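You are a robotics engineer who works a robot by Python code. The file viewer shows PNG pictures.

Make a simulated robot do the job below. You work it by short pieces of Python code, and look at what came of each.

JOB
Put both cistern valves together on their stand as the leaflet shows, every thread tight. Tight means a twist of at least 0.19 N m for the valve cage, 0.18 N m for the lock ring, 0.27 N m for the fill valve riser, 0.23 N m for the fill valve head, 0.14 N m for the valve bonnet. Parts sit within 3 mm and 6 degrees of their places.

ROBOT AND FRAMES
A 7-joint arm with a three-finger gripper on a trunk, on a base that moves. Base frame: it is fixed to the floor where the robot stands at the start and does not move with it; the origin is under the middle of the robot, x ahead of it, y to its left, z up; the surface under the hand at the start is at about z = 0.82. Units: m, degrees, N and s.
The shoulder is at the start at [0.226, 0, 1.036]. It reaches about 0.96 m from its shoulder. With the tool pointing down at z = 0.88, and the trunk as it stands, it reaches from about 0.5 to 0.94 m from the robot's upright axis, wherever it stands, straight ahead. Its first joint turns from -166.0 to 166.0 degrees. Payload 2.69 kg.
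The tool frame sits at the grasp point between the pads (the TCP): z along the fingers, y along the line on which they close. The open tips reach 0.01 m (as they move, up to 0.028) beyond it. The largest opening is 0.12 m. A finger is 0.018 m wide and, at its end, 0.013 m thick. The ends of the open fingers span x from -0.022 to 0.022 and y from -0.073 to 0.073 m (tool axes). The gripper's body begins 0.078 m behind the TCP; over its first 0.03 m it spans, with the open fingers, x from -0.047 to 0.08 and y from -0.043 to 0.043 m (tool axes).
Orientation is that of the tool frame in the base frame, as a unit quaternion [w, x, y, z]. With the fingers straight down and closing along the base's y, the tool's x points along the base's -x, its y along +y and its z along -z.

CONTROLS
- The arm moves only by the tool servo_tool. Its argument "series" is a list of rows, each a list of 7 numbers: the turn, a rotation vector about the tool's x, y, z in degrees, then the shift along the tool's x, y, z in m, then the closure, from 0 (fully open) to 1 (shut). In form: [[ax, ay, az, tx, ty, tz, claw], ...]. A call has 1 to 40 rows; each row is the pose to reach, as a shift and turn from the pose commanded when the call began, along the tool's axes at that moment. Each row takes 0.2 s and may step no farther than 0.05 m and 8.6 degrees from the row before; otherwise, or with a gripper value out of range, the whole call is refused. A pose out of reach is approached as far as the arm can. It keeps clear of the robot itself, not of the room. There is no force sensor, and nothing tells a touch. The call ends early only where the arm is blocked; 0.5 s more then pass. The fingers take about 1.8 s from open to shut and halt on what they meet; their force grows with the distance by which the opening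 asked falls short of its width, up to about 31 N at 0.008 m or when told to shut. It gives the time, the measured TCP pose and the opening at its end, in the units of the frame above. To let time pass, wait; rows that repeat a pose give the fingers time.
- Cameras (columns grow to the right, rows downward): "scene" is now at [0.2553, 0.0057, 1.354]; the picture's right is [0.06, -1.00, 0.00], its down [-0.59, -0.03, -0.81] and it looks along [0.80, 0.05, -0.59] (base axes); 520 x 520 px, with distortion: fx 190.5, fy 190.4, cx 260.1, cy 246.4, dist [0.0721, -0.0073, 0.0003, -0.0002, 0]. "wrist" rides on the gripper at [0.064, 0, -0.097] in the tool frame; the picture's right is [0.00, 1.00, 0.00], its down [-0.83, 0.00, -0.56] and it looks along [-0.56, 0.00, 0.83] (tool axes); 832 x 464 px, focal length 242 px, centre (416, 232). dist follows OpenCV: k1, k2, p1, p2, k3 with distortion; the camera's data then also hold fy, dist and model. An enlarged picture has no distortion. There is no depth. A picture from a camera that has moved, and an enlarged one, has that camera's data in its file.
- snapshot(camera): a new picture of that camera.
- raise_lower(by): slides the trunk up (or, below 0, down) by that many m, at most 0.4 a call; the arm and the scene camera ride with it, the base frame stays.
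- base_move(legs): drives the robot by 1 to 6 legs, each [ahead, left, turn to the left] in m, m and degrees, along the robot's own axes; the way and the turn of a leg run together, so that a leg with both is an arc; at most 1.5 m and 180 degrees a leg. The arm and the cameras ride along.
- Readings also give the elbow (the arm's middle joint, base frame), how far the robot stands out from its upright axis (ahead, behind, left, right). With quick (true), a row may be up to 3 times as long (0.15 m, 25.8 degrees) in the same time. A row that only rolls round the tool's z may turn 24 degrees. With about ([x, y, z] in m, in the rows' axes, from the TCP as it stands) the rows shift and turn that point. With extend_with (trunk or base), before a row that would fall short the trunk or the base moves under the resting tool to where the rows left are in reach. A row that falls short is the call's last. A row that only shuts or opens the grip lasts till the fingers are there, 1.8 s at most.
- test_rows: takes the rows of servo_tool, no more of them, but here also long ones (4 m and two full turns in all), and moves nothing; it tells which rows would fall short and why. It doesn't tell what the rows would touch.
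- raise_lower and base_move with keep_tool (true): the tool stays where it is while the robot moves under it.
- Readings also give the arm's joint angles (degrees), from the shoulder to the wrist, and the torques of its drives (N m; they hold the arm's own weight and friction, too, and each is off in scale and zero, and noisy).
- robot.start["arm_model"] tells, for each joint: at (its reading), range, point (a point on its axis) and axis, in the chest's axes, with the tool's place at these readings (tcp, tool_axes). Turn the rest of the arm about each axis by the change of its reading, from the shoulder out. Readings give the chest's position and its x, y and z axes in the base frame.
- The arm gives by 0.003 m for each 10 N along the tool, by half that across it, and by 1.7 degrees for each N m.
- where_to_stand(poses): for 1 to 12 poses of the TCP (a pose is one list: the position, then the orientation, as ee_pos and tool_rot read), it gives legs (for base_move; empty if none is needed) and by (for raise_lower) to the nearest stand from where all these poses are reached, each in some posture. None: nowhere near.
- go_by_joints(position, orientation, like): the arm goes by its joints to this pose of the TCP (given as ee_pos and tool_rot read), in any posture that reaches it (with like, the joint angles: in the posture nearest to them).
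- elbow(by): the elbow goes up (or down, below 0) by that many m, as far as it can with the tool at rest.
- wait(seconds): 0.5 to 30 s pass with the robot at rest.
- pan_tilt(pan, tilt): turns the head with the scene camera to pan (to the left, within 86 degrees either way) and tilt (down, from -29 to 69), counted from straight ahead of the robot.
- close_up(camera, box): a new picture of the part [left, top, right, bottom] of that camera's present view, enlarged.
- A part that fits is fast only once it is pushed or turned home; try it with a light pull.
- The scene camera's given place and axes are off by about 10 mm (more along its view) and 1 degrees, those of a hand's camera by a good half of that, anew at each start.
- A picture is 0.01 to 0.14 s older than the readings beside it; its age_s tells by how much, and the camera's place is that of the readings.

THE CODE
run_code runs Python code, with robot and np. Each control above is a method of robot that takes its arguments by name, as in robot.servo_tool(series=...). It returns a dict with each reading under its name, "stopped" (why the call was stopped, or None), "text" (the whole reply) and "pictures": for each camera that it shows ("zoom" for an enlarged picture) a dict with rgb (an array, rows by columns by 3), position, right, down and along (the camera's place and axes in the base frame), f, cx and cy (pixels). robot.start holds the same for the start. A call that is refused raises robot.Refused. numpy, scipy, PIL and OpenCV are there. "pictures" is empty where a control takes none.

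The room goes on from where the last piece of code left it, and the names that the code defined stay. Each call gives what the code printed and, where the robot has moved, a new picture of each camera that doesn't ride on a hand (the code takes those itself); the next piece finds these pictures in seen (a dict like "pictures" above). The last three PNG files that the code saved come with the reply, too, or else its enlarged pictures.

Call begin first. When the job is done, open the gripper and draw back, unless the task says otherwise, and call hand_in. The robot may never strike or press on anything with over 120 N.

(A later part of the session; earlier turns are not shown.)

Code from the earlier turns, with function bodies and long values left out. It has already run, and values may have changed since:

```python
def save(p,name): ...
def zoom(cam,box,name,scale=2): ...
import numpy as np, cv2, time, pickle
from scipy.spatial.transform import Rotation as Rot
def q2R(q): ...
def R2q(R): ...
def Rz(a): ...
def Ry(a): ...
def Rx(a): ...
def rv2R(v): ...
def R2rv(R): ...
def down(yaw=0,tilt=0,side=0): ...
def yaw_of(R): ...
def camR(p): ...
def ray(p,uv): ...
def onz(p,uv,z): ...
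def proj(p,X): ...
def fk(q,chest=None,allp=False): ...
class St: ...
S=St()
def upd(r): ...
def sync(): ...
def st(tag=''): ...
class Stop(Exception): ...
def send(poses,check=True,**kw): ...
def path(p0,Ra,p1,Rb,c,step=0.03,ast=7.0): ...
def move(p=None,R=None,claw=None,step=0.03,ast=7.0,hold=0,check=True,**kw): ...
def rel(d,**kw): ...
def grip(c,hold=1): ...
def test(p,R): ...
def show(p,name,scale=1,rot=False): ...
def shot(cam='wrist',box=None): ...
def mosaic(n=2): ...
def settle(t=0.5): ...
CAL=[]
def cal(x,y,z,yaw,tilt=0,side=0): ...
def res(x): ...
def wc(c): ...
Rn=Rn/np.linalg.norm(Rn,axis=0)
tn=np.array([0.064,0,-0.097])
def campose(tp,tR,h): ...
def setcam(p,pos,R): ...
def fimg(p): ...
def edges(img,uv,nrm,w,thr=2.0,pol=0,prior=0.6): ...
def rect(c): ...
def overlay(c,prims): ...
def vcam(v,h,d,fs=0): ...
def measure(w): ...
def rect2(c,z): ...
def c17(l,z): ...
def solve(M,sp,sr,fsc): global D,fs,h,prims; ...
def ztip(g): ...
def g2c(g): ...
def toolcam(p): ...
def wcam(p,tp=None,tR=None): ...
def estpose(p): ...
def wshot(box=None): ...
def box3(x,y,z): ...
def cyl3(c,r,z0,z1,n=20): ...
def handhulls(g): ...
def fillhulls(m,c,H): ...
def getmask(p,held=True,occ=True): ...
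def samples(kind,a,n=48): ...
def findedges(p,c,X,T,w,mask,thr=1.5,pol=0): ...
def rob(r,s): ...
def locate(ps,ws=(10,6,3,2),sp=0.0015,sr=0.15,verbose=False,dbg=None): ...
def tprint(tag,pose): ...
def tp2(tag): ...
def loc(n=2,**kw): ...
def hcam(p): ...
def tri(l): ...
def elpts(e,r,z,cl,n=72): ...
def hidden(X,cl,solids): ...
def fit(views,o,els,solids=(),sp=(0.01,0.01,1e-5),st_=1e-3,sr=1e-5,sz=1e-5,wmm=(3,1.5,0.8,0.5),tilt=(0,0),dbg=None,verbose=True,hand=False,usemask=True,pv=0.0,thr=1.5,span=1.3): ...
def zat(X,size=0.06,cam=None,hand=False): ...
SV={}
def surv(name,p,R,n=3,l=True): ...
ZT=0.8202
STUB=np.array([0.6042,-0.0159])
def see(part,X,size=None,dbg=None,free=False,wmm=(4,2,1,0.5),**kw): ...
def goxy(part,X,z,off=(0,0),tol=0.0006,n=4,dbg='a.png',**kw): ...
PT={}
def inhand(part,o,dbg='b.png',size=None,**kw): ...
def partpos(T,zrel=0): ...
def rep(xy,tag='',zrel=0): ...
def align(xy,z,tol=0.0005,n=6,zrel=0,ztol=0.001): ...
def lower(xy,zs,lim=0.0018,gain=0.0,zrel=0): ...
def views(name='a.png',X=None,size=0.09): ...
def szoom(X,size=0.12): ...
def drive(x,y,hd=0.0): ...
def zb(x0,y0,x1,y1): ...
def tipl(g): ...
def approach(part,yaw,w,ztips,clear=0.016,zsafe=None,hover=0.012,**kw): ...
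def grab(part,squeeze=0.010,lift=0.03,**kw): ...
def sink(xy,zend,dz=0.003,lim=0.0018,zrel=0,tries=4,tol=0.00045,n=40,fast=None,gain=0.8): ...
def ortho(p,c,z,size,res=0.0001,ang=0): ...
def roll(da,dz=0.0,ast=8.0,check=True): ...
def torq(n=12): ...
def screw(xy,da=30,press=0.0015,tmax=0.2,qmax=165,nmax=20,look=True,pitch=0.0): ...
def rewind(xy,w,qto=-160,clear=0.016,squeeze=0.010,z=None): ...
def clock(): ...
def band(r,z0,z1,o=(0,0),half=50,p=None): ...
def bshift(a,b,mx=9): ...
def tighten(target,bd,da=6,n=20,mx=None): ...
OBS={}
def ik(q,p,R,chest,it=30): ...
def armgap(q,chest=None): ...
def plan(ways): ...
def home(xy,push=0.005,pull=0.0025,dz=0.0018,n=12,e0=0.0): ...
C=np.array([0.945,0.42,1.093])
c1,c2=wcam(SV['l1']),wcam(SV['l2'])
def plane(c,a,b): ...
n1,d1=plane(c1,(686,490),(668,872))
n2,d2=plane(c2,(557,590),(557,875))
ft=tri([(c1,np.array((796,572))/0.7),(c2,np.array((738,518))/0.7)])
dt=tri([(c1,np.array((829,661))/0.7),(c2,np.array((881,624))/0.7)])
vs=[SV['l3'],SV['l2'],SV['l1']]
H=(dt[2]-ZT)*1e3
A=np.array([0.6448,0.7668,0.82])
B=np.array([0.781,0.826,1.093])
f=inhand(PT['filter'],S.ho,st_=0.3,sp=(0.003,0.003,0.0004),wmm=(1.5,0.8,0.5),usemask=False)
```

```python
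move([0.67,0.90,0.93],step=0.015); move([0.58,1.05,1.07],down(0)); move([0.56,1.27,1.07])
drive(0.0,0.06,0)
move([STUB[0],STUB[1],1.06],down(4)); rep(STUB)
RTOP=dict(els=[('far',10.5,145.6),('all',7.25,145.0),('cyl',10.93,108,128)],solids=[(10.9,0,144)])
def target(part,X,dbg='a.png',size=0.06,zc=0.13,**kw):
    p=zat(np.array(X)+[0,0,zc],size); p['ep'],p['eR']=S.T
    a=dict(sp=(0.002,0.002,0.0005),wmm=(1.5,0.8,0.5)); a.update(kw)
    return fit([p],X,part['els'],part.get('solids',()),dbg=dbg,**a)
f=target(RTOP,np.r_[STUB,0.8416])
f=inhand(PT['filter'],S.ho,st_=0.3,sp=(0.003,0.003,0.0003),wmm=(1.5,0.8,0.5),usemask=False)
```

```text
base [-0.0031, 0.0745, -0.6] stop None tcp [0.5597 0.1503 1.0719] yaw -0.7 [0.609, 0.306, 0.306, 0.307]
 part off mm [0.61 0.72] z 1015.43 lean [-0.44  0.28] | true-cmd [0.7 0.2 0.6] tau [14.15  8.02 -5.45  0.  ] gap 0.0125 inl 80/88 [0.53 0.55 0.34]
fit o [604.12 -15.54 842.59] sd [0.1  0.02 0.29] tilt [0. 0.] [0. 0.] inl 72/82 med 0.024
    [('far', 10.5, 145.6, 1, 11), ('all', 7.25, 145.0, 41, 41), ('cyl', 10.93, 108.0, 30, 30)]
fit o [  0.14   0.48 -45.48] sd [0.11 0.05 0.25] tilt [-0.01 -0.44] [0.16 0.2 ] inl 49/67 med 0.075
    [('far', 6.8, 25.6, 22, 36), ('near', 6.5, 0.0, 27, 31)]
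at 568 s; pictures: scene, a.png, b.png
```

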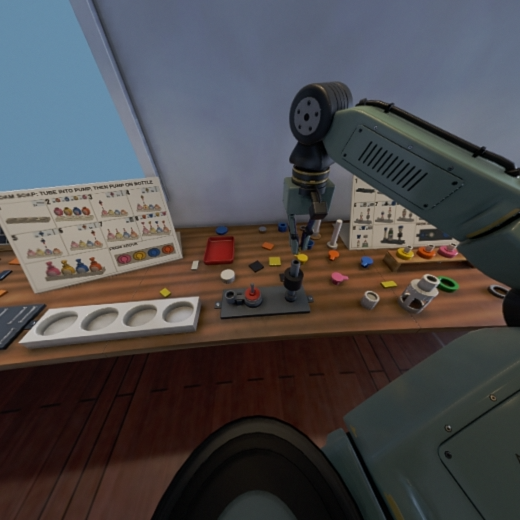

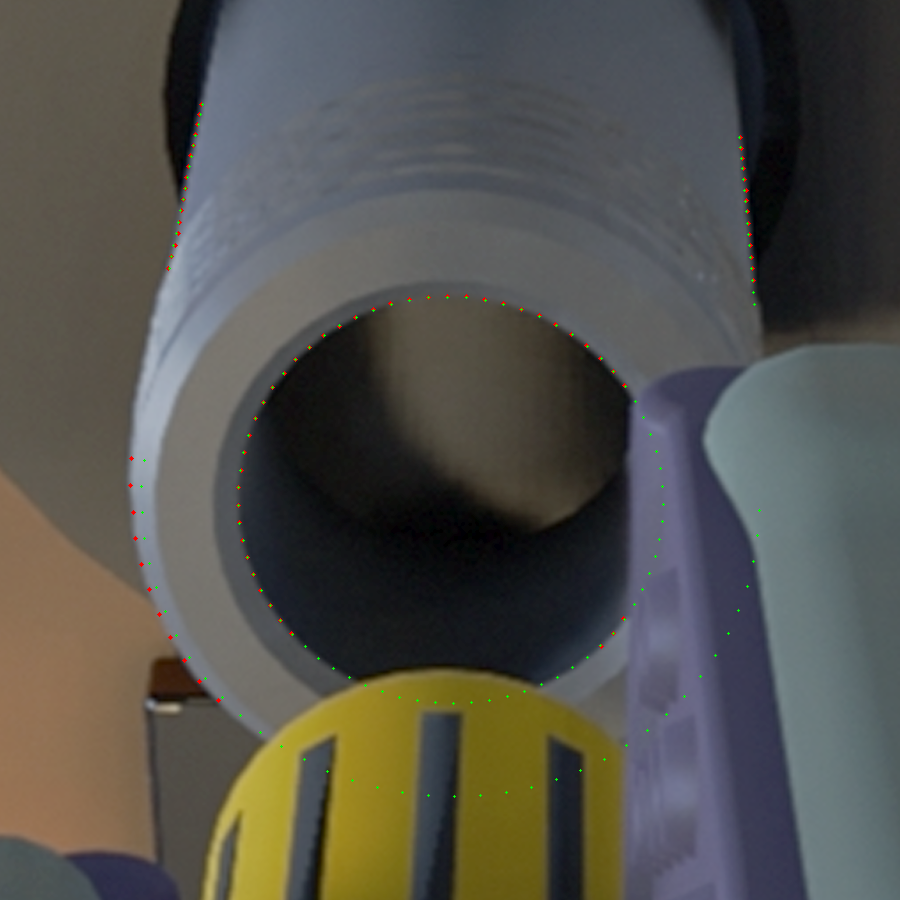

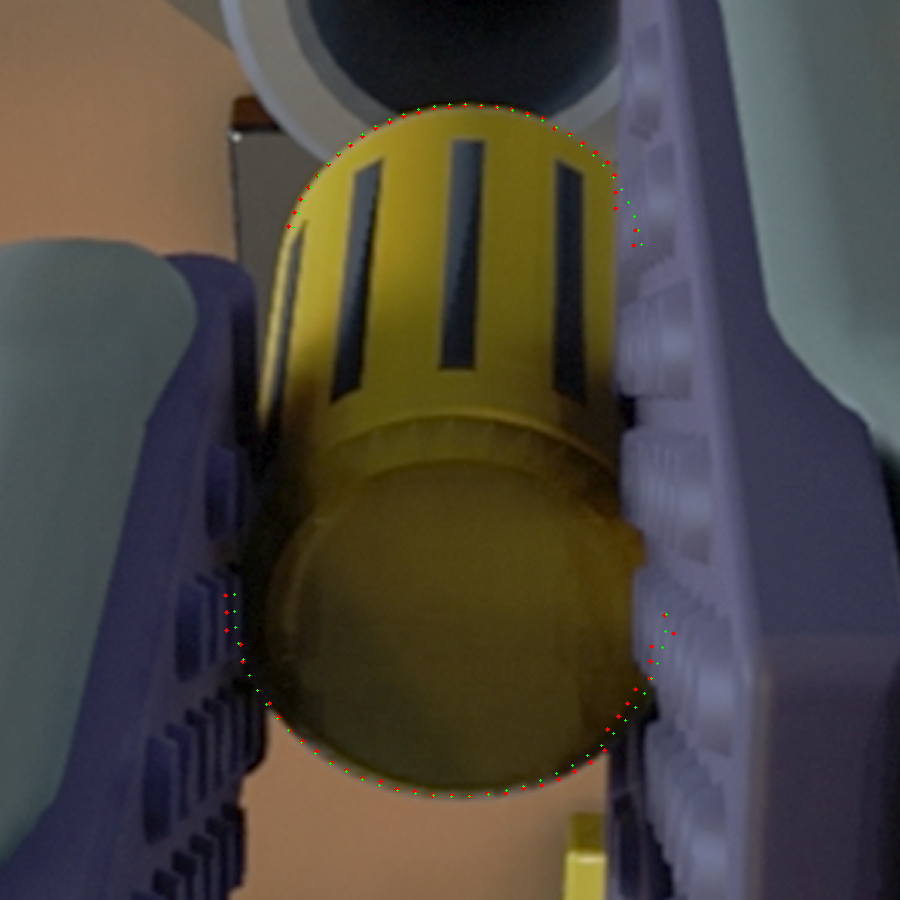

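```python
TG=np.array([0.6041,-0.0156])
align(TG,0.991,tol=0.0006); ok=sink(TG,0.9695,dz=0.002,tol=0.0004); views('c.png',X=np.r_[STUB,0.99],size=0.07)
```

```text
align part off mm [0.9 0.3] z 1015.13 lean [-0.45  0.09] | true-cmd [0.7 0.2 0.6] tau [14.15  8.02 -5.45  0.  ] gap 0.0125 inl 80/88 [0.53 0.55 0.34]
align part off mm [1.11 2.35] z 991.00 lean [-0.37 -0.1 ] | true-cmd [1.9 2.4 0.6] tau [13.5   7.96 -4.36 -0.03] gap 0.0125 inl 77/88 [0.43 0.51 0.32]
align part off mm [-0.57 -1.47] z 990.90 lean [-0.38 -0.12] | true-cmd [1.3 0.9 0.5] tau [14.02  8.05 -4.18 -0.05] gap 0.0125 inl 80/87 [0.46 0.53 0.36]
align part off mm [-0.58  0.36] z 990.78 lean [-0.4  -0.11] | true-cmd [0.8 1.6 0.4] tau [13.79  8.08 -4.34  0.03] gap 0.0125 inl 83/90 [0.41 0.5  0.32]
align part off mm [-0.61 -0.22] z 990.87 lean [-0.39 -0.08] | true-cmd [0.3 1.3 0.5] tau [14.16  8.57 -5.1  -0.13] gap 0.0125 inl 79/89 [0.42 0.51 0.33]
align part off mm [ 0.61 -0.5 ] z 990.89 lean [-0.32 -0.14] | true-cmd [1.1 0.8 0.5] tau [14.52  8.02 -4.53 -0.06] gap 0.0125 inl 79/89 [0.46 0.5  0.33]
to 988.9 part off mm [-0.64 -0.42] z 989.78 lean [-0.42 -0.09] | true-cmd [0.3 0.5 1.4] tau [13.6   8.09 -4.33  0.05] gap 0.0125 inl 80/89 [0.45 0.5  0.34]
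to 986.9 part off mm [-0.43 -0.39] z 986.59 lean [-0.37 -0.16] | true-cmd [0.  0.2 0.2] tau [14.3   8.54 -4.49 -0.06] gap 0.0125 inl 79/87 [0.47 0.5  0.34]
to 984.9 part off mm [ 0.38 -0.4 ] z 984.61 lean [-0.37 -0.16] | true-cmd [0.5 0.2 0.2] tau [13.59  7.78 -3.6  -0.04] gap 0.0125 inl 82/87 [0.45 0.48 0.33]
to 982.9 part off mm [ 0.21 -0.49] z 982.56 lean [-0.42 -0.16] | true-cmd [0.2 0.1 0.2] tau [13.34  8.08 -4.27  0.02] gap 0.0125 inl 82/88 [0.44 0.48 0.33]
to 980.9 part off mm [0.3 0.1] z 980.85 lean [-0.54 -0.1 ] | true-cmd [0.2 0.3 0.5] tau [14.26  7.77 -3.26 -0.05] gap 0.0125 inl 80/88 [0.45 0.48 0.33]
to 978.9 part off mm [0.14 0.22] z 977.81 lean [-0.43 -0.05] | true-cmd [ 0.2  0.5 -0.6] tau [13.53  7.51 -4.46  0.03] gap 0.0125 inl 78/88 [0.45 0.49 0.34]
to 976.9 part off mm [0.03 0.1 ] z 976.49 lean [-0.44 -0.1 ] | true-cmd [0.1 0.3 0.1] tau [13.25  7.6  -3.71  0.  ] gap 0.0125 inl 79/88 [0.45 0.48 0.33]
to 974.9 part off mm [ 0.35 -0.03] z 973.69 lean [-0.47 -0.13] | true-cmd [ 0.4  0.2 -0.7] tau [13.58  7.96 -4.53 -0.06] gap 0.0125 inl 80/88 [0.43 0.46 0.33]
to 972.9 part off mm [0.01 0.01] z 971.34 lean [-0.44 -0.14] | true-cmd [ 0.   0.2 -1. ] tau [13.92  8.24 -3.97  0.04] gap 0.0125 inl 82/88 [0.4  0.46 0.33]
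to 970.9 part off mm [-0.09 -0.03] z 970.34 lean [-0.46 -0.16] | true-cmd [-0.1  0.1 -0. ] tau [13.28  7.31 -3.5  -0.1 ] gap 0.0125 inl 82/88 [0.42 0.46 0.33]
to 969.5 part off mm [-0.11 -0.05] z 970.32 lean [-0.5  -0.15] | true-cmd [-0.1  0.1  1.3] tau [12.21  6.09 -2.23  0.02] gap 0.0125 inl 81/88 [0.41 0.46 0.33]
at 576 s; pictures: scene, c.png
```

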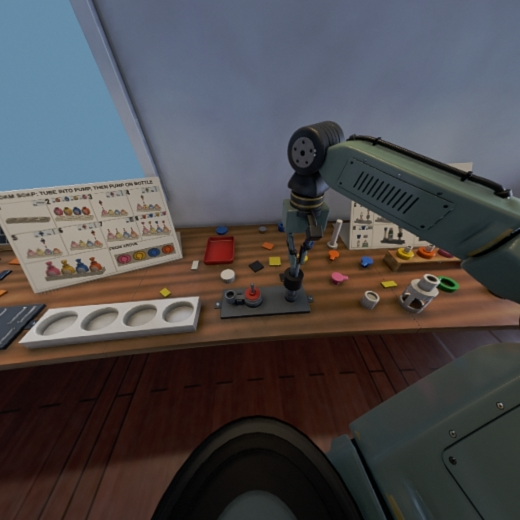

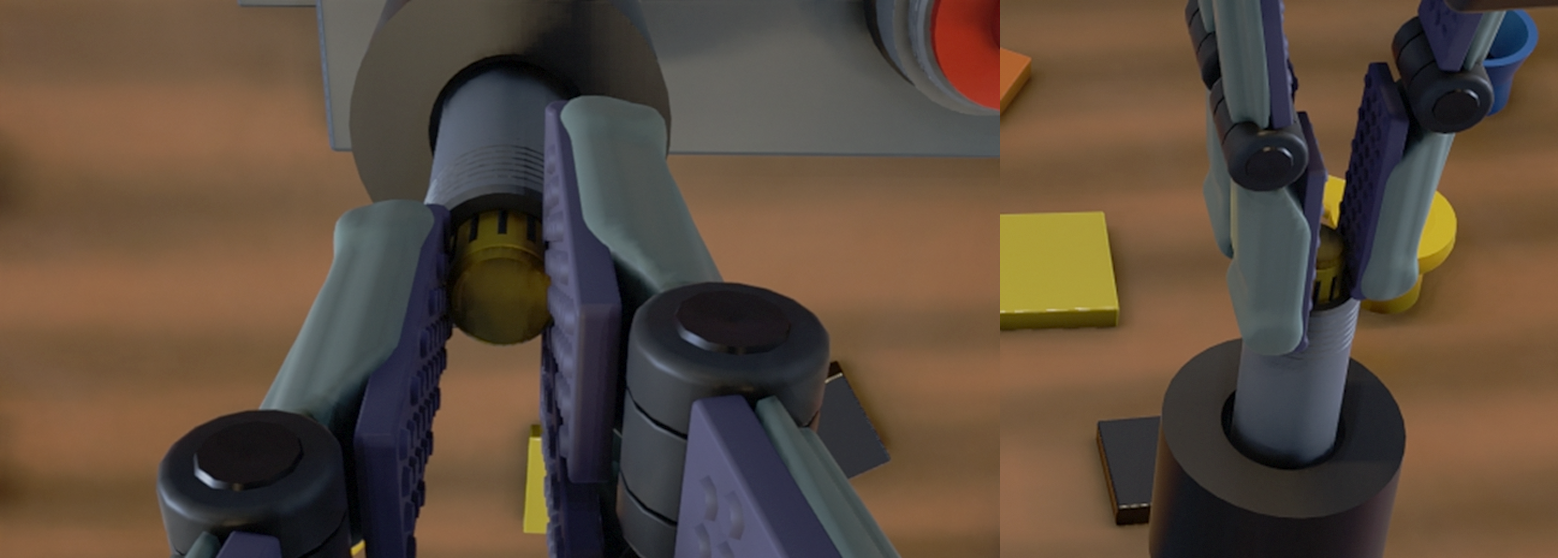

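```python
FT=dict(els=[('far',6.8,25.6)])
def fh(tag):
    p=zat(np.r_[STUB,0.995],0.04); p['ep'],p['eR']=S.T; h_=S.held; S.held=[]
    f=fit([p],np.r_[TG,0.970],[('far',6.8,25.6),('all',5.6,26.2)],sp=(1e-5,0.001,0.003),wmm=(2,1,0.5),dbg='a.png',usemask=False,sr=[1e-5,0.0003]); S.held=h_; return f
rel([0,0,0.0013]); loc(); fh('held'); grip(g2c(0.026)); loc(); z1=S.T[0][2]; fh('free')
rel([0,0,0.0028]); grip(g2c(0.003)); loc(); S.ho[2]-=S.T[0][2]-z1; rep(TG)
home(TG,push=0.005); views('c.png',X=np.r_[STUB,0.99],size=0.07)
```

```text
fit o [604.1  -15.83 969.77] sd [0.   0.03 0.05] tilt [0. 0.] [0. 0.] inl 67/102 med 0.135
    [('far', 6.8, 25.6, 24, 36), ('all', 6.62, 26.2, 43, 66)]
fit o [604.1  -15.78 969.79] sd [0.   0.03 0.04] tilt [0. 0.] [0. 0.] inl 76/103 med 0.092
    [('far', 6.8, 25.6, 28, 38), ('all', 6.58, 26.2, 48, 65)]
 part off mm [-0.86  0.59] z 969.32 lean [-0.15 -0.25] | true-cmd [-0.6  0.7 -1.1] tau [14.05  8.74 -4.71 -0.03] gap 0.0133 inl 85/89 [0.33 0.45 0.31]
push part off mm [-0.38  0.71] z 969.20 lean [-0.1  -0.21] | true-cmd [-0.1  0.8  0.6] tau [14.42  7.21 -4.62 -0.06] gap 0.0133 inl 84/89 [0.33 0.45 0.31]
push part off mm [-0.42  0.68] z 969.15 lean [-0.12 -0.2 ] | true-cmd [-0.1  0.8  2.4] tau [12.85  6.48 -3.83  0.02] gap 0.0133 inl 84/89 [0.33 0.45 0.31]
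push part off mm [-0.25  0.77] z 969.23 lean [-0.4  -0.13] | true-cmd [-0.2  1.   4.2] tau [11.85  4.21 -3.35 -0.02] gap 0.0133 inl 81/89 [0.37 0.46 0.32]
push part off mm [-0.23  0.47] z 968.95 lean [-0.22 -0.25] | true-cmd [-0.   0.6  4.7] tau [12.5   5.36 -2.66  0.02] gap 0.0133 inl 84/88 [0.33 0.45 0.31]
pull part off mm [-0.61 -0.03] z 971.79 lean [-0.13 -0.28] | true-cmd [-0.3  0.   0.3] tau [14.67  8.43 -4.46 -0.03] gap 0.0133 inl 85/89 [0.36 0.46 0.32]
loose
rest part off mm [-0.3   0.06] z 969.02 lean [-0.14 -0.21] | true-cmd [-0.   0.2  0.8] tau [13.98  7.68 -3.63 -0.04] gap 0.0133 inl 82/88 [0.34 0.45 0.31]
at 583 s; pictures: scene, a.png, c.png
```

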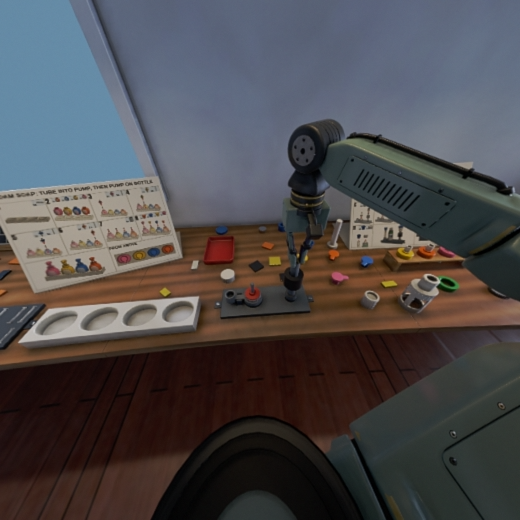

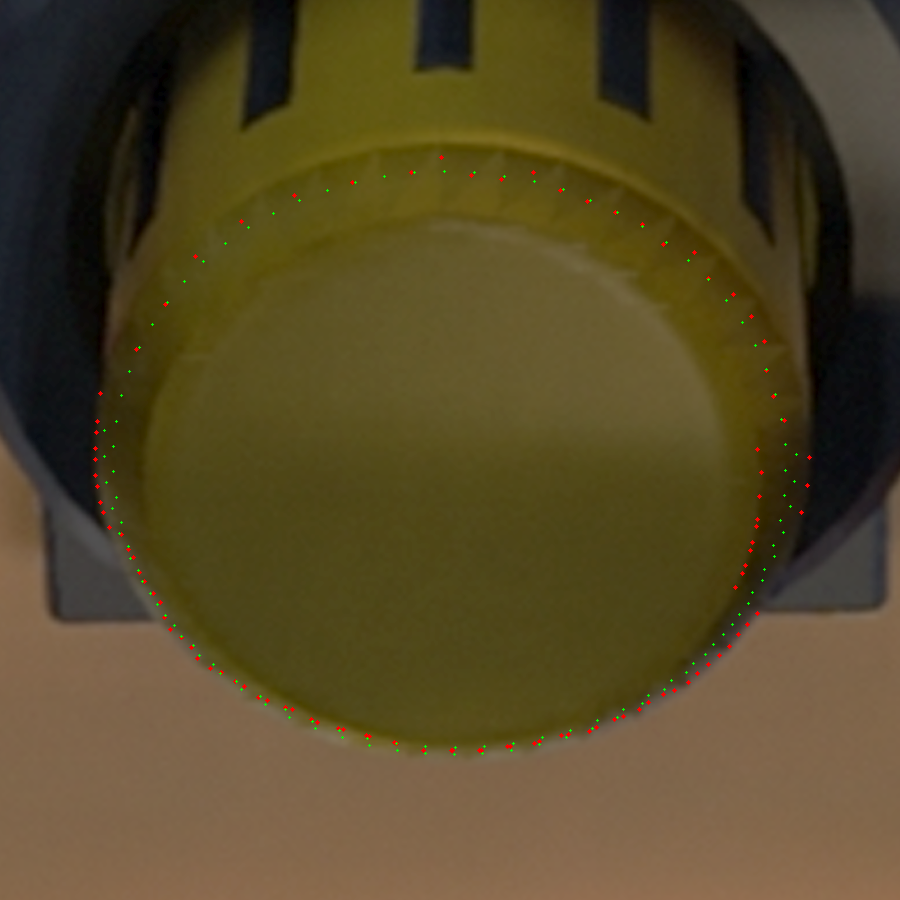

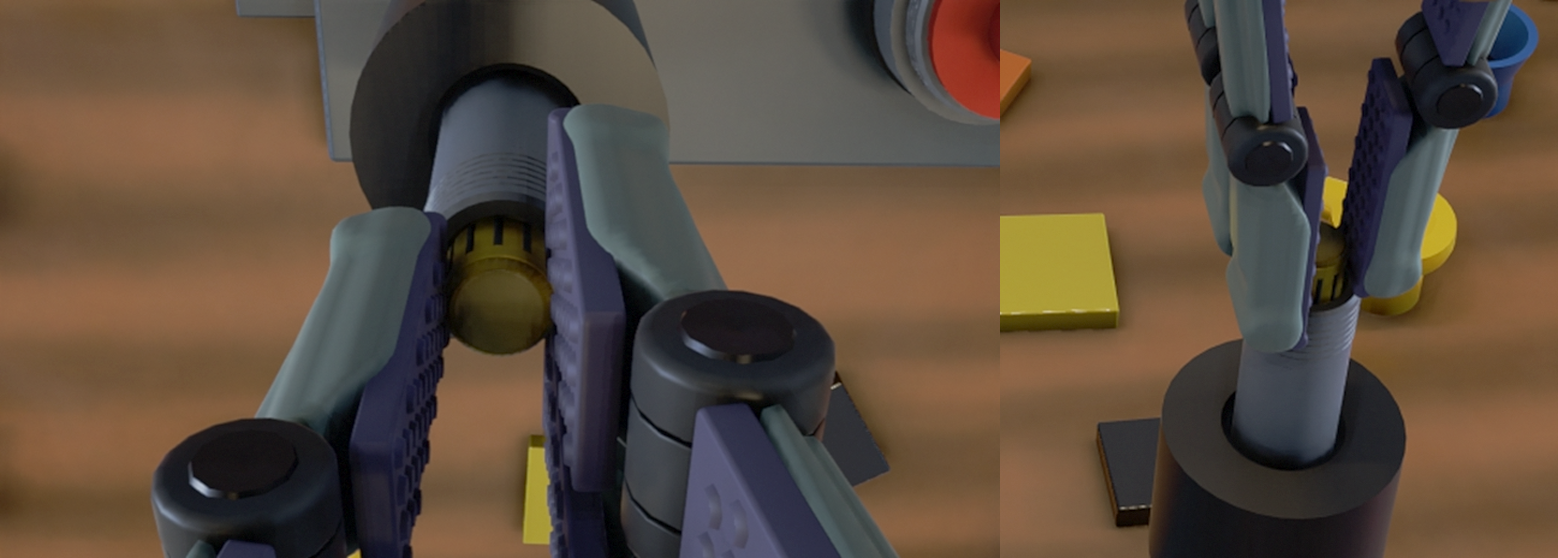

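```python
grip(g2c(0.03)); S.held=[]; move([STUB[0],STUB[1],1.06],step=0.012)
OBS['fill']=(STUB,0.03,0.997)
for i,t in enumerate(np.linspace(0.3,1,8)):
    OBS['cleaf%d'%i]=(np.array([0.837+0.145*t,-0.278+0.012*t]),0.003,0.82+0.27*t)
m=surv('t1',[0.78,-0.17,1.03],down(-20),l=False); show(m,'c.png',0.7)
vs=[SV['t1'],SV['b1'],SV['m1'],SV['r1'],SV['r4'],SV['b2']]
f=fit(vs,[0.8595,-0.216,ZT],[('far',9.2,124),('cyl',10,25,115),('near',20,0),('all',20,11)],[(9.8,0,123),(19.8,0,10.5)],sr=0.002,sz=[0.004,1e-5,1e-5,0.003],pv=0.0006,dbg='a.png',span=1.1); PT['lift']=dict(els=f['els'],o=f['o'])
vs=[SV['t1'],SV['b1'],SV['b2'],SV['r1'],CAL[0],CAL[1]]
f=fit(vs,[0.9295,-0.1625,ZT],[('far',10.5,137),('all',8,137),('cyl',10.7,40,130),('near',13.5,24),('far',13.5,27)],[(10.4,0,136),(13.3,24,27)],sr=0.002,sz=[0.004,0.004,1e-5,0.004,0.004],pv=0.0006,dbg='b.png',span=1.25); PT['oft']=dict(els=f['els'],o=f['o'])
```

```text
[  56.5  109.7  -81.4   62.1  104.1 -106.5   28.6] [0.4364, -0.1899, 1.1584]
fit o [ 862.31 -218.65  820.2 ] sd [0.28 0.28 0.  ] tilt [0. 0.] [0. 0.] inl 658/737 med 0.051
    [('far', 9.83, 123.85, 82, 124), ('cyl', 10.13, 25.0, 137, 148), ('near', 19.89, 0.0, 145, 163), ('all', 20.08, 12.08, 294, 302)]
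fit o [ 929.89 -162.96  820.2 ] sd [0.64 0.42 0.  ] tilt [0. 0.] [0. 0.] inl 322/460 med 0.067
    [('far', 11.09, 136.71, 34, 72), ('all', 8.05, 137.71, 144, 144), ('cyl', 11.13, 40.0, 84, 94), ('near', 11.65, 22.58, 42, 86), ('far', 14.31, 27.68, 18, 64)]
at 588 s; pictures: scene, c.png, a.png, b.png
```

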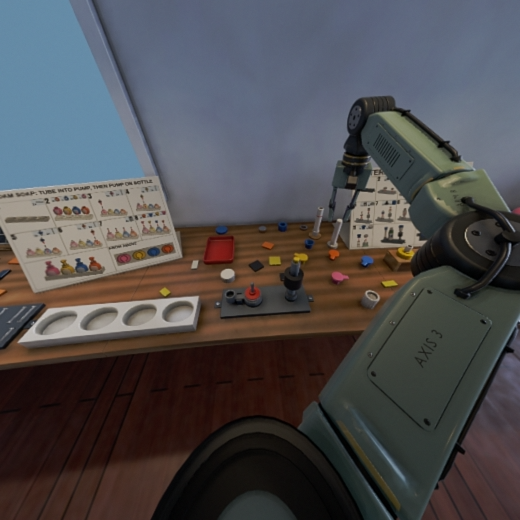

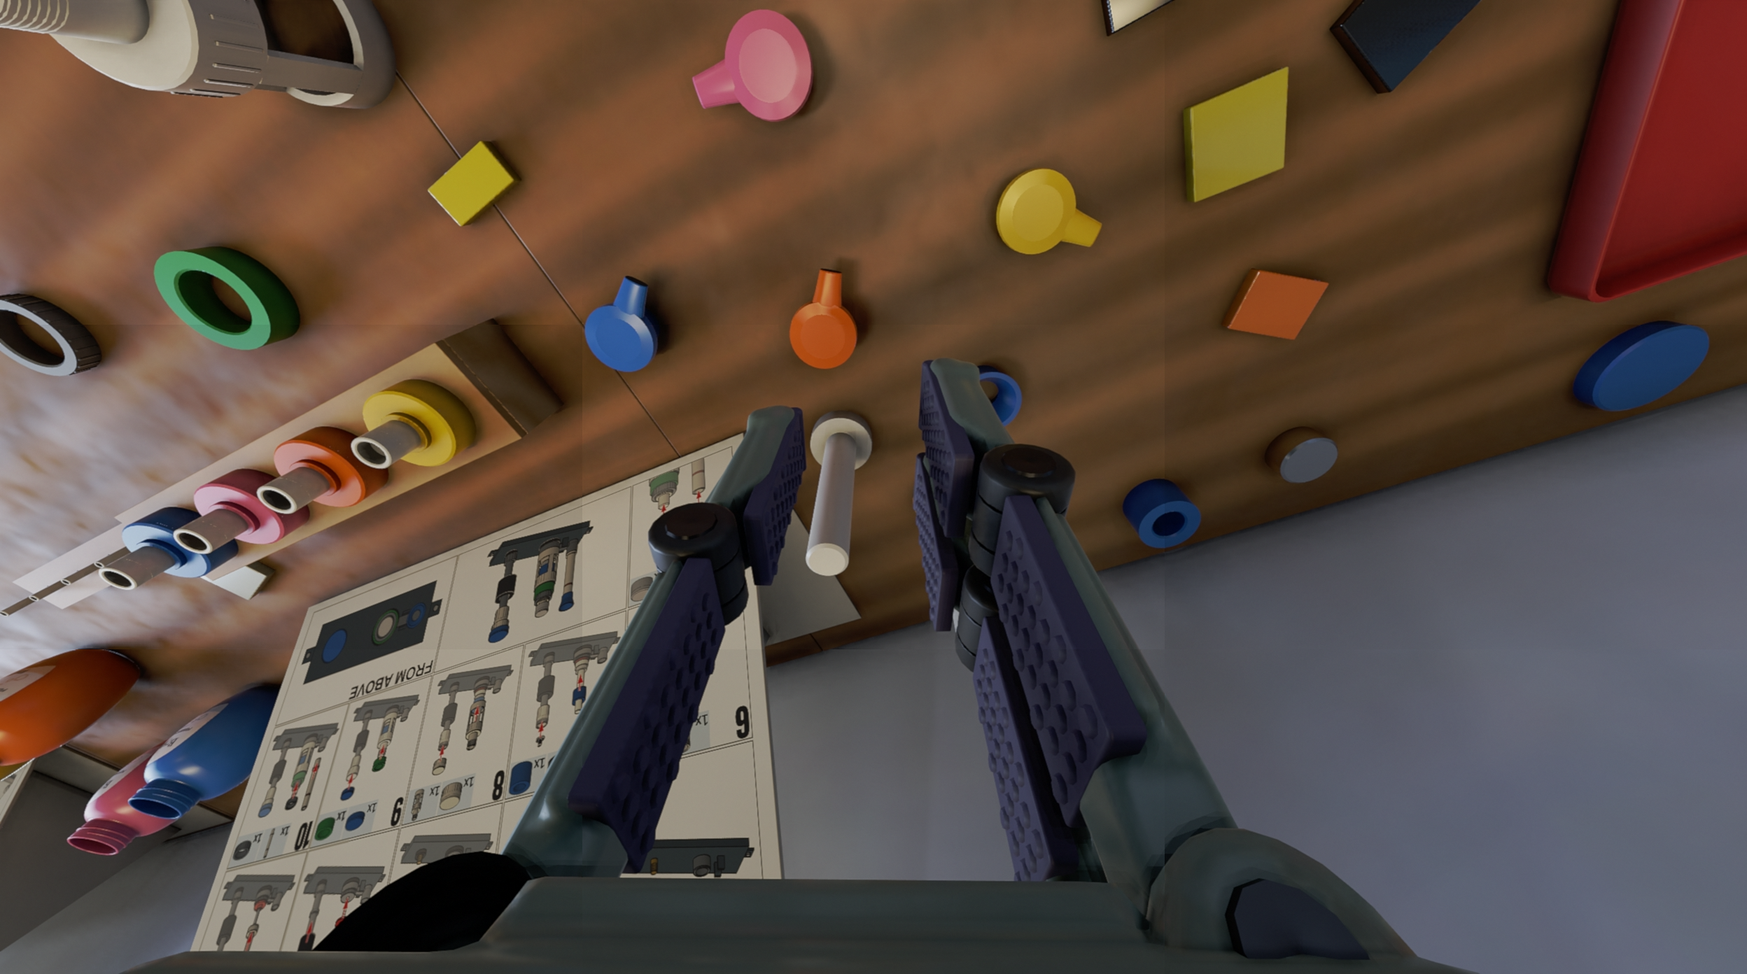

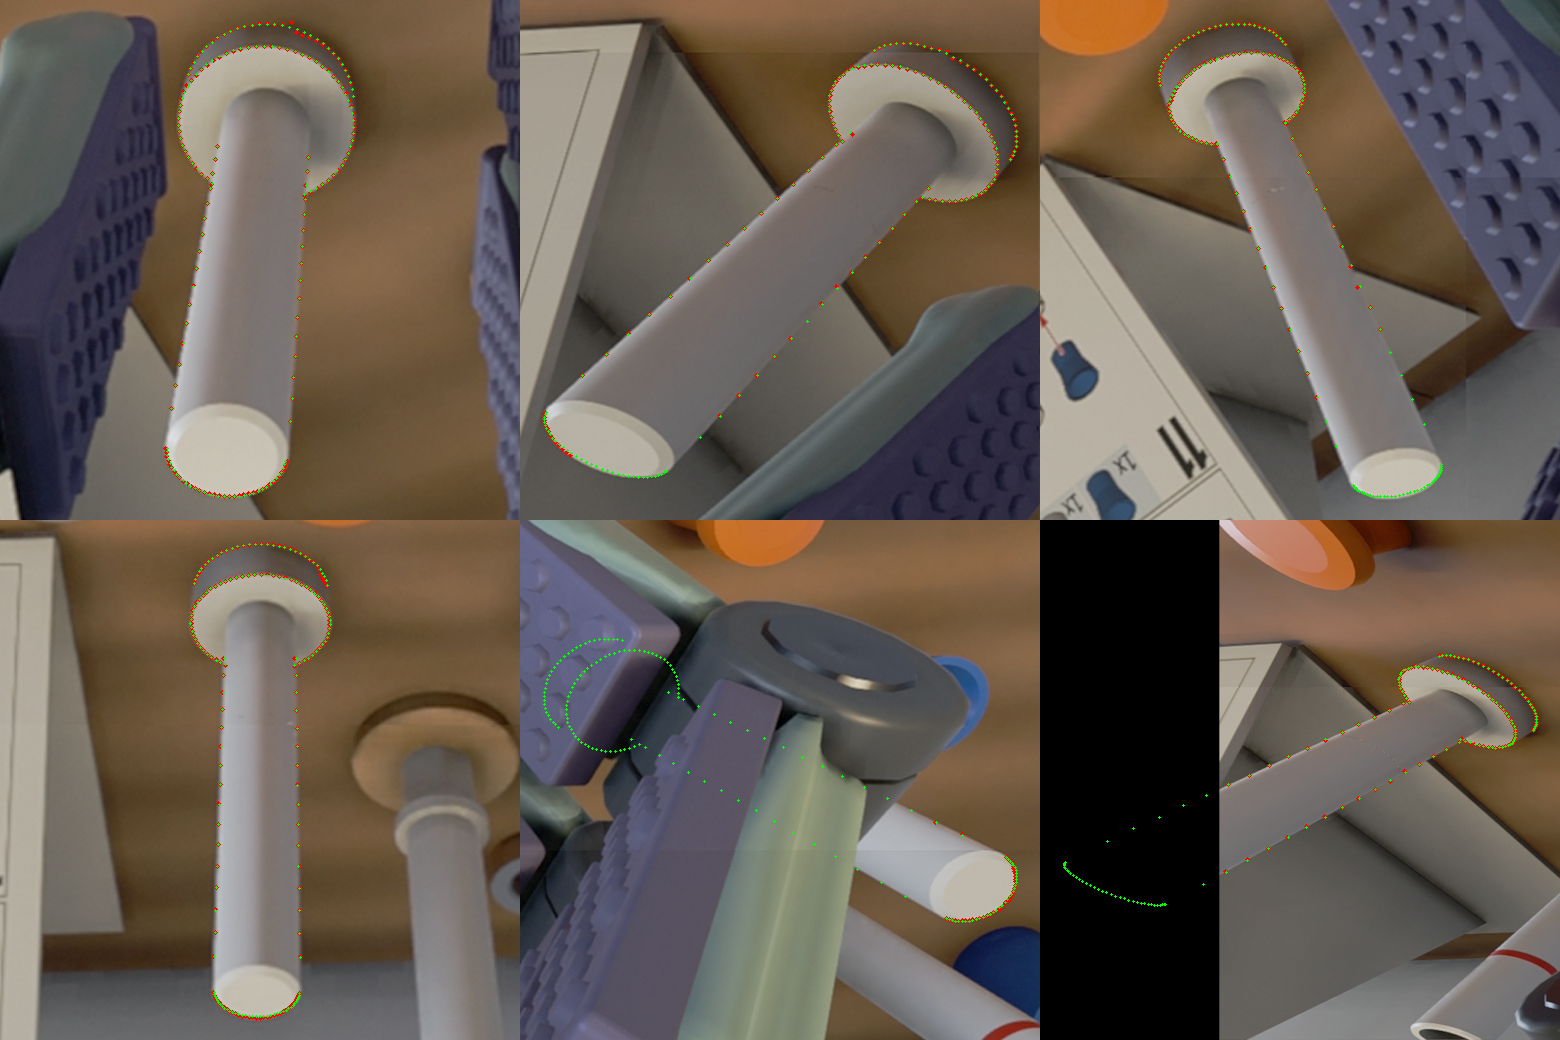

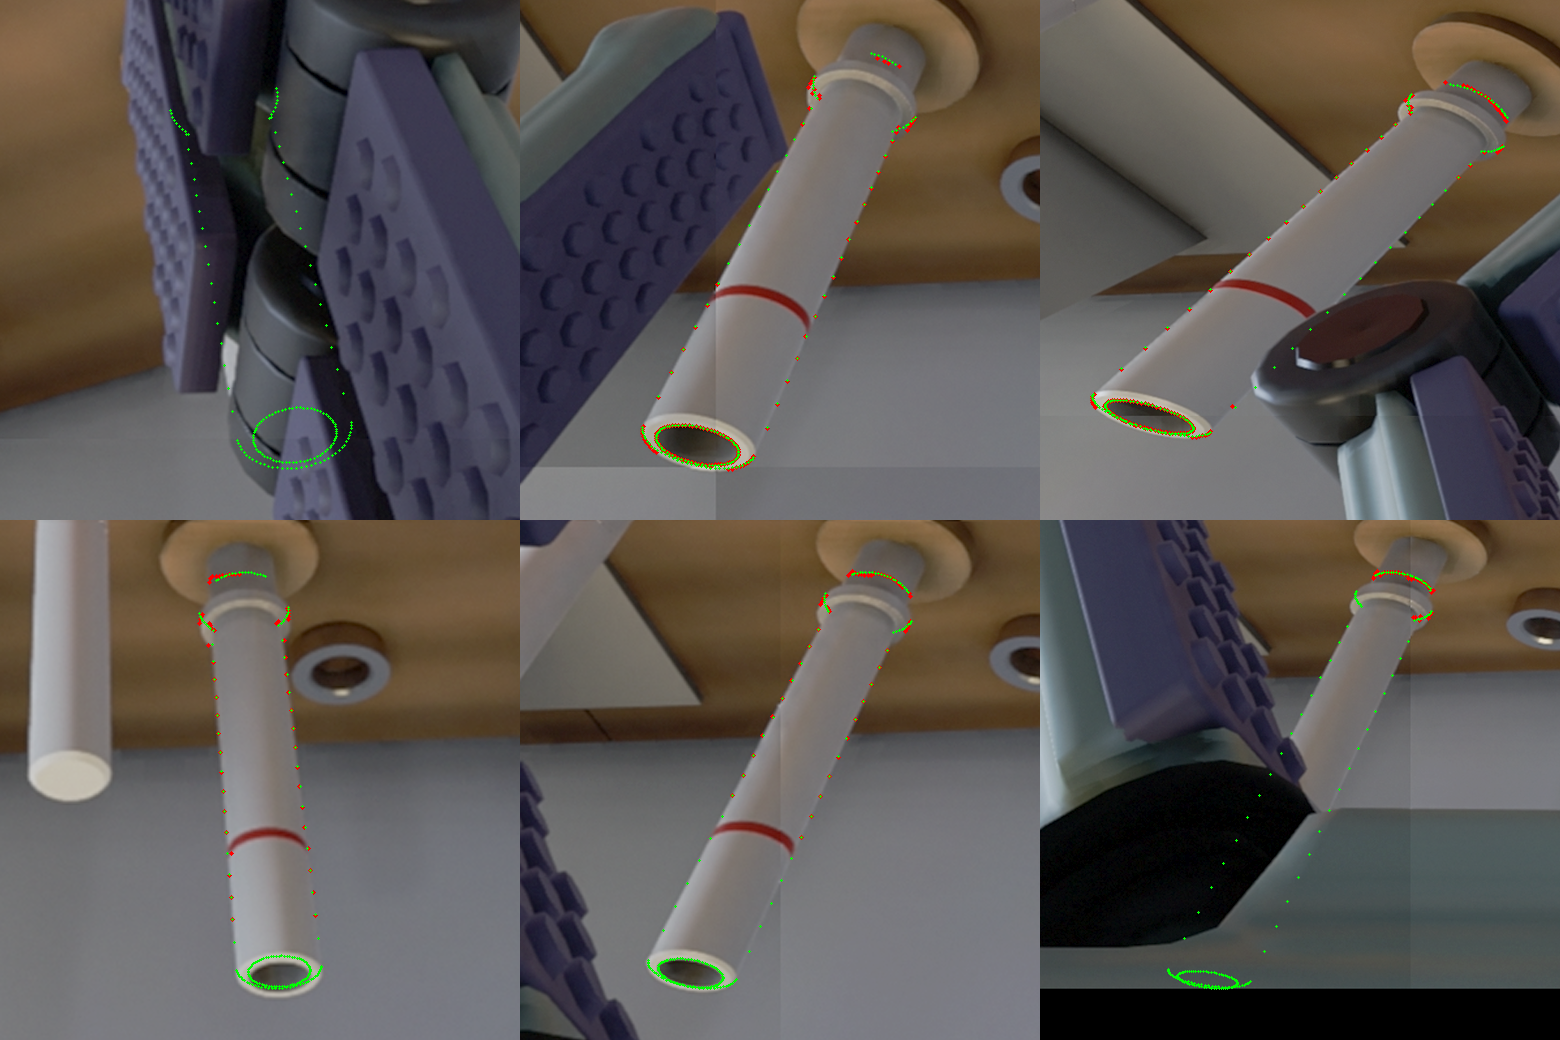

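```python
PT['lift']['els']=[('far',9.85,123.85),('cyl',10.05,25,115),('near',19.92,0),('all',20.03,12.08)]; PT['lift']['solids']=[(9.9,0,123),(19.8,0,11.5)]
del OBS['lift']
plan([([0.8623,-0.2187,1.0],down(-30)),([0.8623,-0.2187,0.91],down(-30))])
approach(PT['lift'],-30,0.020,0.062,clear=0.02,zsafe=1.01,hover=0.015,span=1.1); print(armgap(S.q))
f=grab(PT['lift'],span=1.1,wmm=(2.5,1.2,0.6)); print(armgap(S.q))
```

```text
at [ 0.862 -0.219  1.   ] q [  24.  108.  -93.   10.   93. -109.    5.] err 0.191 gap (0.076, 'upper', 'fill')
  at [ 0.862 -0.219  0.91 ] q [ 39. 100. -91.  29.  96. -98.  20.] err 0.000 gap (0.061, 'wrist', 'cleaf5')
  worst (0.061, 'wrist', 'cleaf5')
fit o [ 862.71 -219.32  820.2 ] sd [0.03 0.02 0.  ] tilt [0. 0.] [0. 0.] inl 130/151 med 0.061
    [('far', 9.63, 123.85, 28, 38), ('cyl', 10.03, 25.0, 32, 32), ('near', 19.79, 0.0, 12, 23), ('all', 19.96, 12.08, 58, 58)]
  offset mm [10.45 -7.58 -0.15]
fit o [ 862.08 -218.78  820.2 ] sd [0.03 0.02 0.  ] tilt [0. 0.] [0. 0.] inl 130/150 med 0.057
    [('far', 9.73, 123.85, 30, 38), ('cyl', 10.02, 25.0, 31, 32), ('near', 19.83, 0.0, 12, 22), ('all', 19.97, 12.08, 57, 58)]
  offset mm [ 5.67 -4.53 -0.34]
fit o [ 862.37 -218.5   820.2 ] sd [0.03 0.02 0.  ] tilt [0. 0.] [0. 0.] inl 129/150 med 0.066
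    [('far', 9.75, 123.85, 31, 38), ('cyl', 10.02, 25.0, 30, 32), ('near', 19.83, 0.0, 10, 22), ('all', 19.97, 12.08, 58, 58)]
  offset mm [ 5.73 -3.6  -0.36]
q [  31.7  103.7  -78.1   15.    82.  -106.5   11.9] elbow [0.5367, -0.0782, 1.1282]
(0.074, 'upper', 'fill')
fit o [ 862.57 -219.22  820.2 ] sd [0.03 0.02 0.  ] tilt [0. 0.] [0. 0.] inl 122/152 med 0.068
    [('far', 9.4, 123.85, 23, 37), ('cyl', 10.0, 25.0, 27, 32), ('near', 19.66, 0.0, 20, 26), ('all', 19.95, 12.08, 52, 57)]
  offset mm [ 5.91 -1.88 -1.84]
fit o [ 862.7  -218.75  820.2 ] sd [0.03 0.02 0.  ] tilt [0. 0.] [0. 0.] inl 111/147 med 0.066
    [('far', 9.52, 123.85, 25, 36), ('cyl', 10.01, 25.0, 20, 32), ('near', 19.9, 0.0, 11, 22), ('all', 20.0, 12.08, 55, 57)]
  offset mm [-0.52 -0.31 -0.93]
fit o [ 862.06 -218.83  820.2 ] sd [0.03 0.02 0.  ] tilt [0. 0.] [0. 0.] inl 97/144 med 0.083
    [('far', 9.02, 123.85, 7, 35), ('cyl', 9.94, 25.0, 24, 32), ('near', 19.77, 0.0, 11, 20), ('all', 19.88, 12.08, 55, 57)]
  offset mm [-0.65  0.41  1.96]
gap 0.019
 t=598 p [ 0.8618 -0.2169  0.9409] yaw -29.0 err mm [-27.1  19.2   1.7] deg [-0.17 -0.19  1.04] gap 0.0190 q [  37.8  100.1  -82.1   26.9   87.5 -102.3   18. ] stop None
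fit o [  0.03   0.46 -89.95] sd [0.04 0.04 0.25] tilt [0.88 0.93] [0.03 0.16] inl 65/87 med 0.099
    [('far', 9.85, 123.85, 10, 22), ('cyl', 10.05, 25.0, 1, 4), ('near', 19.92, 0.0, 25, 27), ('all', 20.03, 12.08, 29, 34)]
(0.071, 'upper', 'fill')
at 598 s; pictures: scene, a.png, b.png
```

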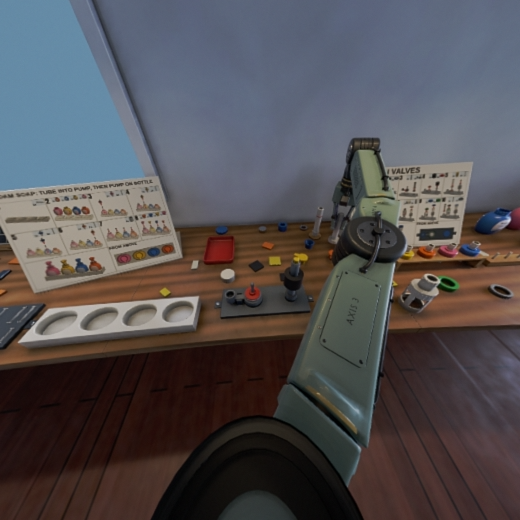

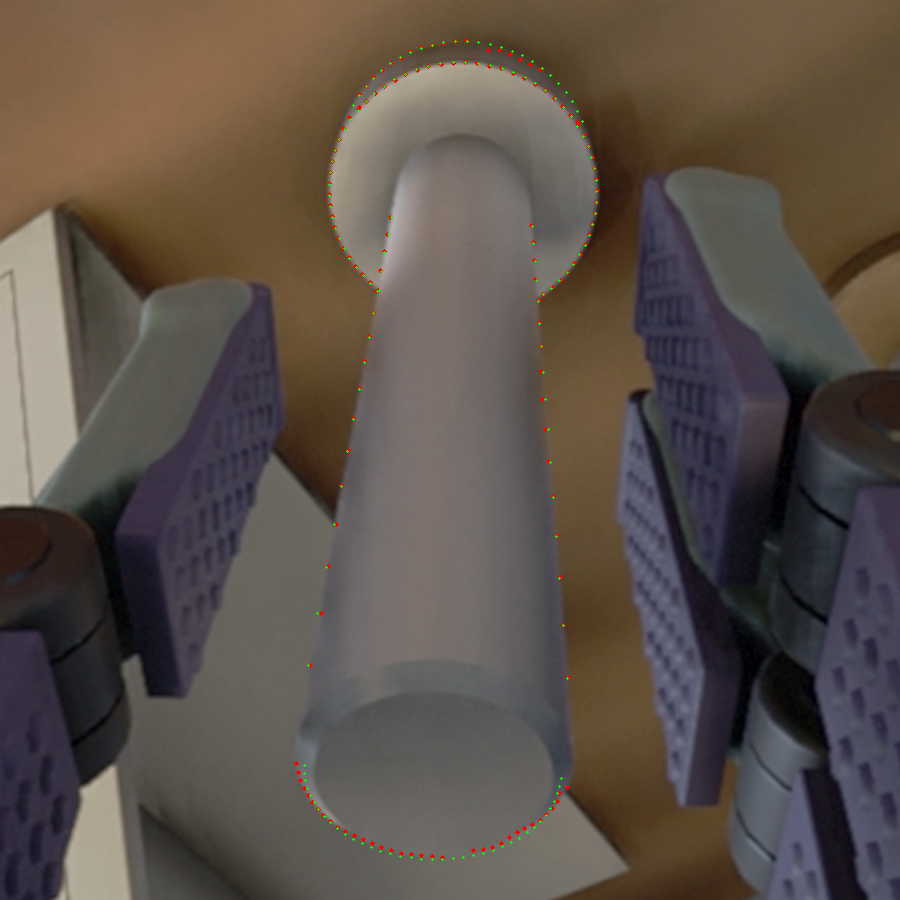

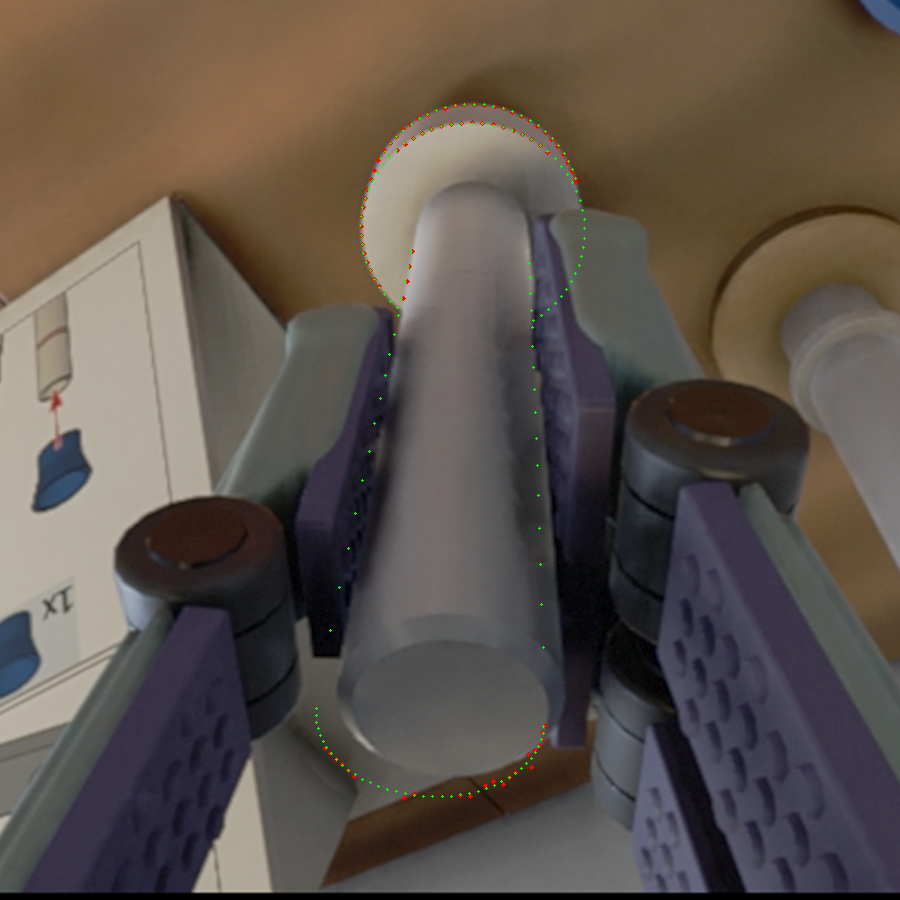

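```python
lib=r'''
_send0=send if '_send0' not in globals() else _send0
def send(poses,check=True,**kw):
    out=_send0(poses,check,**kw)
    if 'short' in out['text'] or np.linalg.norm(S.p-S.cp)>0.011:
        print('FELL SHORT?',[l for l in out['text'].split('\n') if 'short' in l]); st(); sync()
        if check: raise Stop('short')
    return out
def resync():
    p=shot('wrist'); S.cp=(S.p+p['position']-S.R@tn)/2; S.cR=Rot.from_matrix([S.R,camR(p)@Rn.T]).mean().as_matrix()
def level():
    "correct the tracked orientation by the mean reading error"
    p=shot('wrist'); Rm=Rot.from_matrix([S.R,camR(p)@Rn.T]).mean().as_matrix(); print('orientation error',np.round(R2rv(Rm@S.cR.T),2))
'''
open('lib19.py','w').write(lib); exec(lib)
resync(); print(S.cp,yaw_of(S.cR)); print(S.r['text'][:300])
move([0.80,-0.17,0.98],down(-20),step=0.02); st(); level()
move([0.72,-0.02,1.03],down(0)); move([0.70,0.10,1.03],down(4)); st(); level()
f=inhand(PT['lift'],[0,0.0003,-0.0895],st_=0.3,wmm=(1.2,0.8,0.5),span=1.1)
```

```text
[ 0.8606 -0.2178  0.941 ] -28.756066549551228
time: 598.3
ee_pos: [0.8618, -0.2169, 0.9409]
tool_rot: [0.002, 0.25, 0.968, -0.001]
finger_gap: 0.019
joint angles: [37.8, 100.1, -82.1, 26.9, 87.5, -102.3, 18.0]
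joint torques: [-0.02, 25.79, 4.41, 0.44, -0.2, -0.02, 0.04]
elbow: [0.5204, -0.1134, 1.1011]
joints allow a turn about the tool's z of:
 t=600 p [ 0.8012 -0.1671  0.9806] yaw -20.3 err mm [1.2 2.9 0.6] deg [-0.09  0.13 -0.28] gap 0.0190 q [  54.   101.9  -78.7   61.8   95.2 -105.6   29.7] stop None
orientation error [-0.09  0.2  -0.18]
 t=603 p [0.7031 0.1028 1.0285] yaw 4.0 err mm [ 3.1  2.8 -1.5] deg [-0.12  0.11  0.01] gap 0.0190 q [  48.5  109.9  -73.    96.2  112.3 -103.8   49. ] stop None
orientation error [-0.08  0.23  0.12]
fit o [  0.26   0.24 -90.23] sd [0.04 0.03 0.2 ] tilt [0.   0.47] [0.03 0.12] inl 70/80 med 0.051
    [('far', 9.85, 123.85, 8, 10), ('cyl', 10.05, 25.0, 6, 6), ('near', 19.92, 0.0, 26, 26), ('all', 20.03, 12.08, 30, 38)]
at 603 s; pictures: scene, b.png
```

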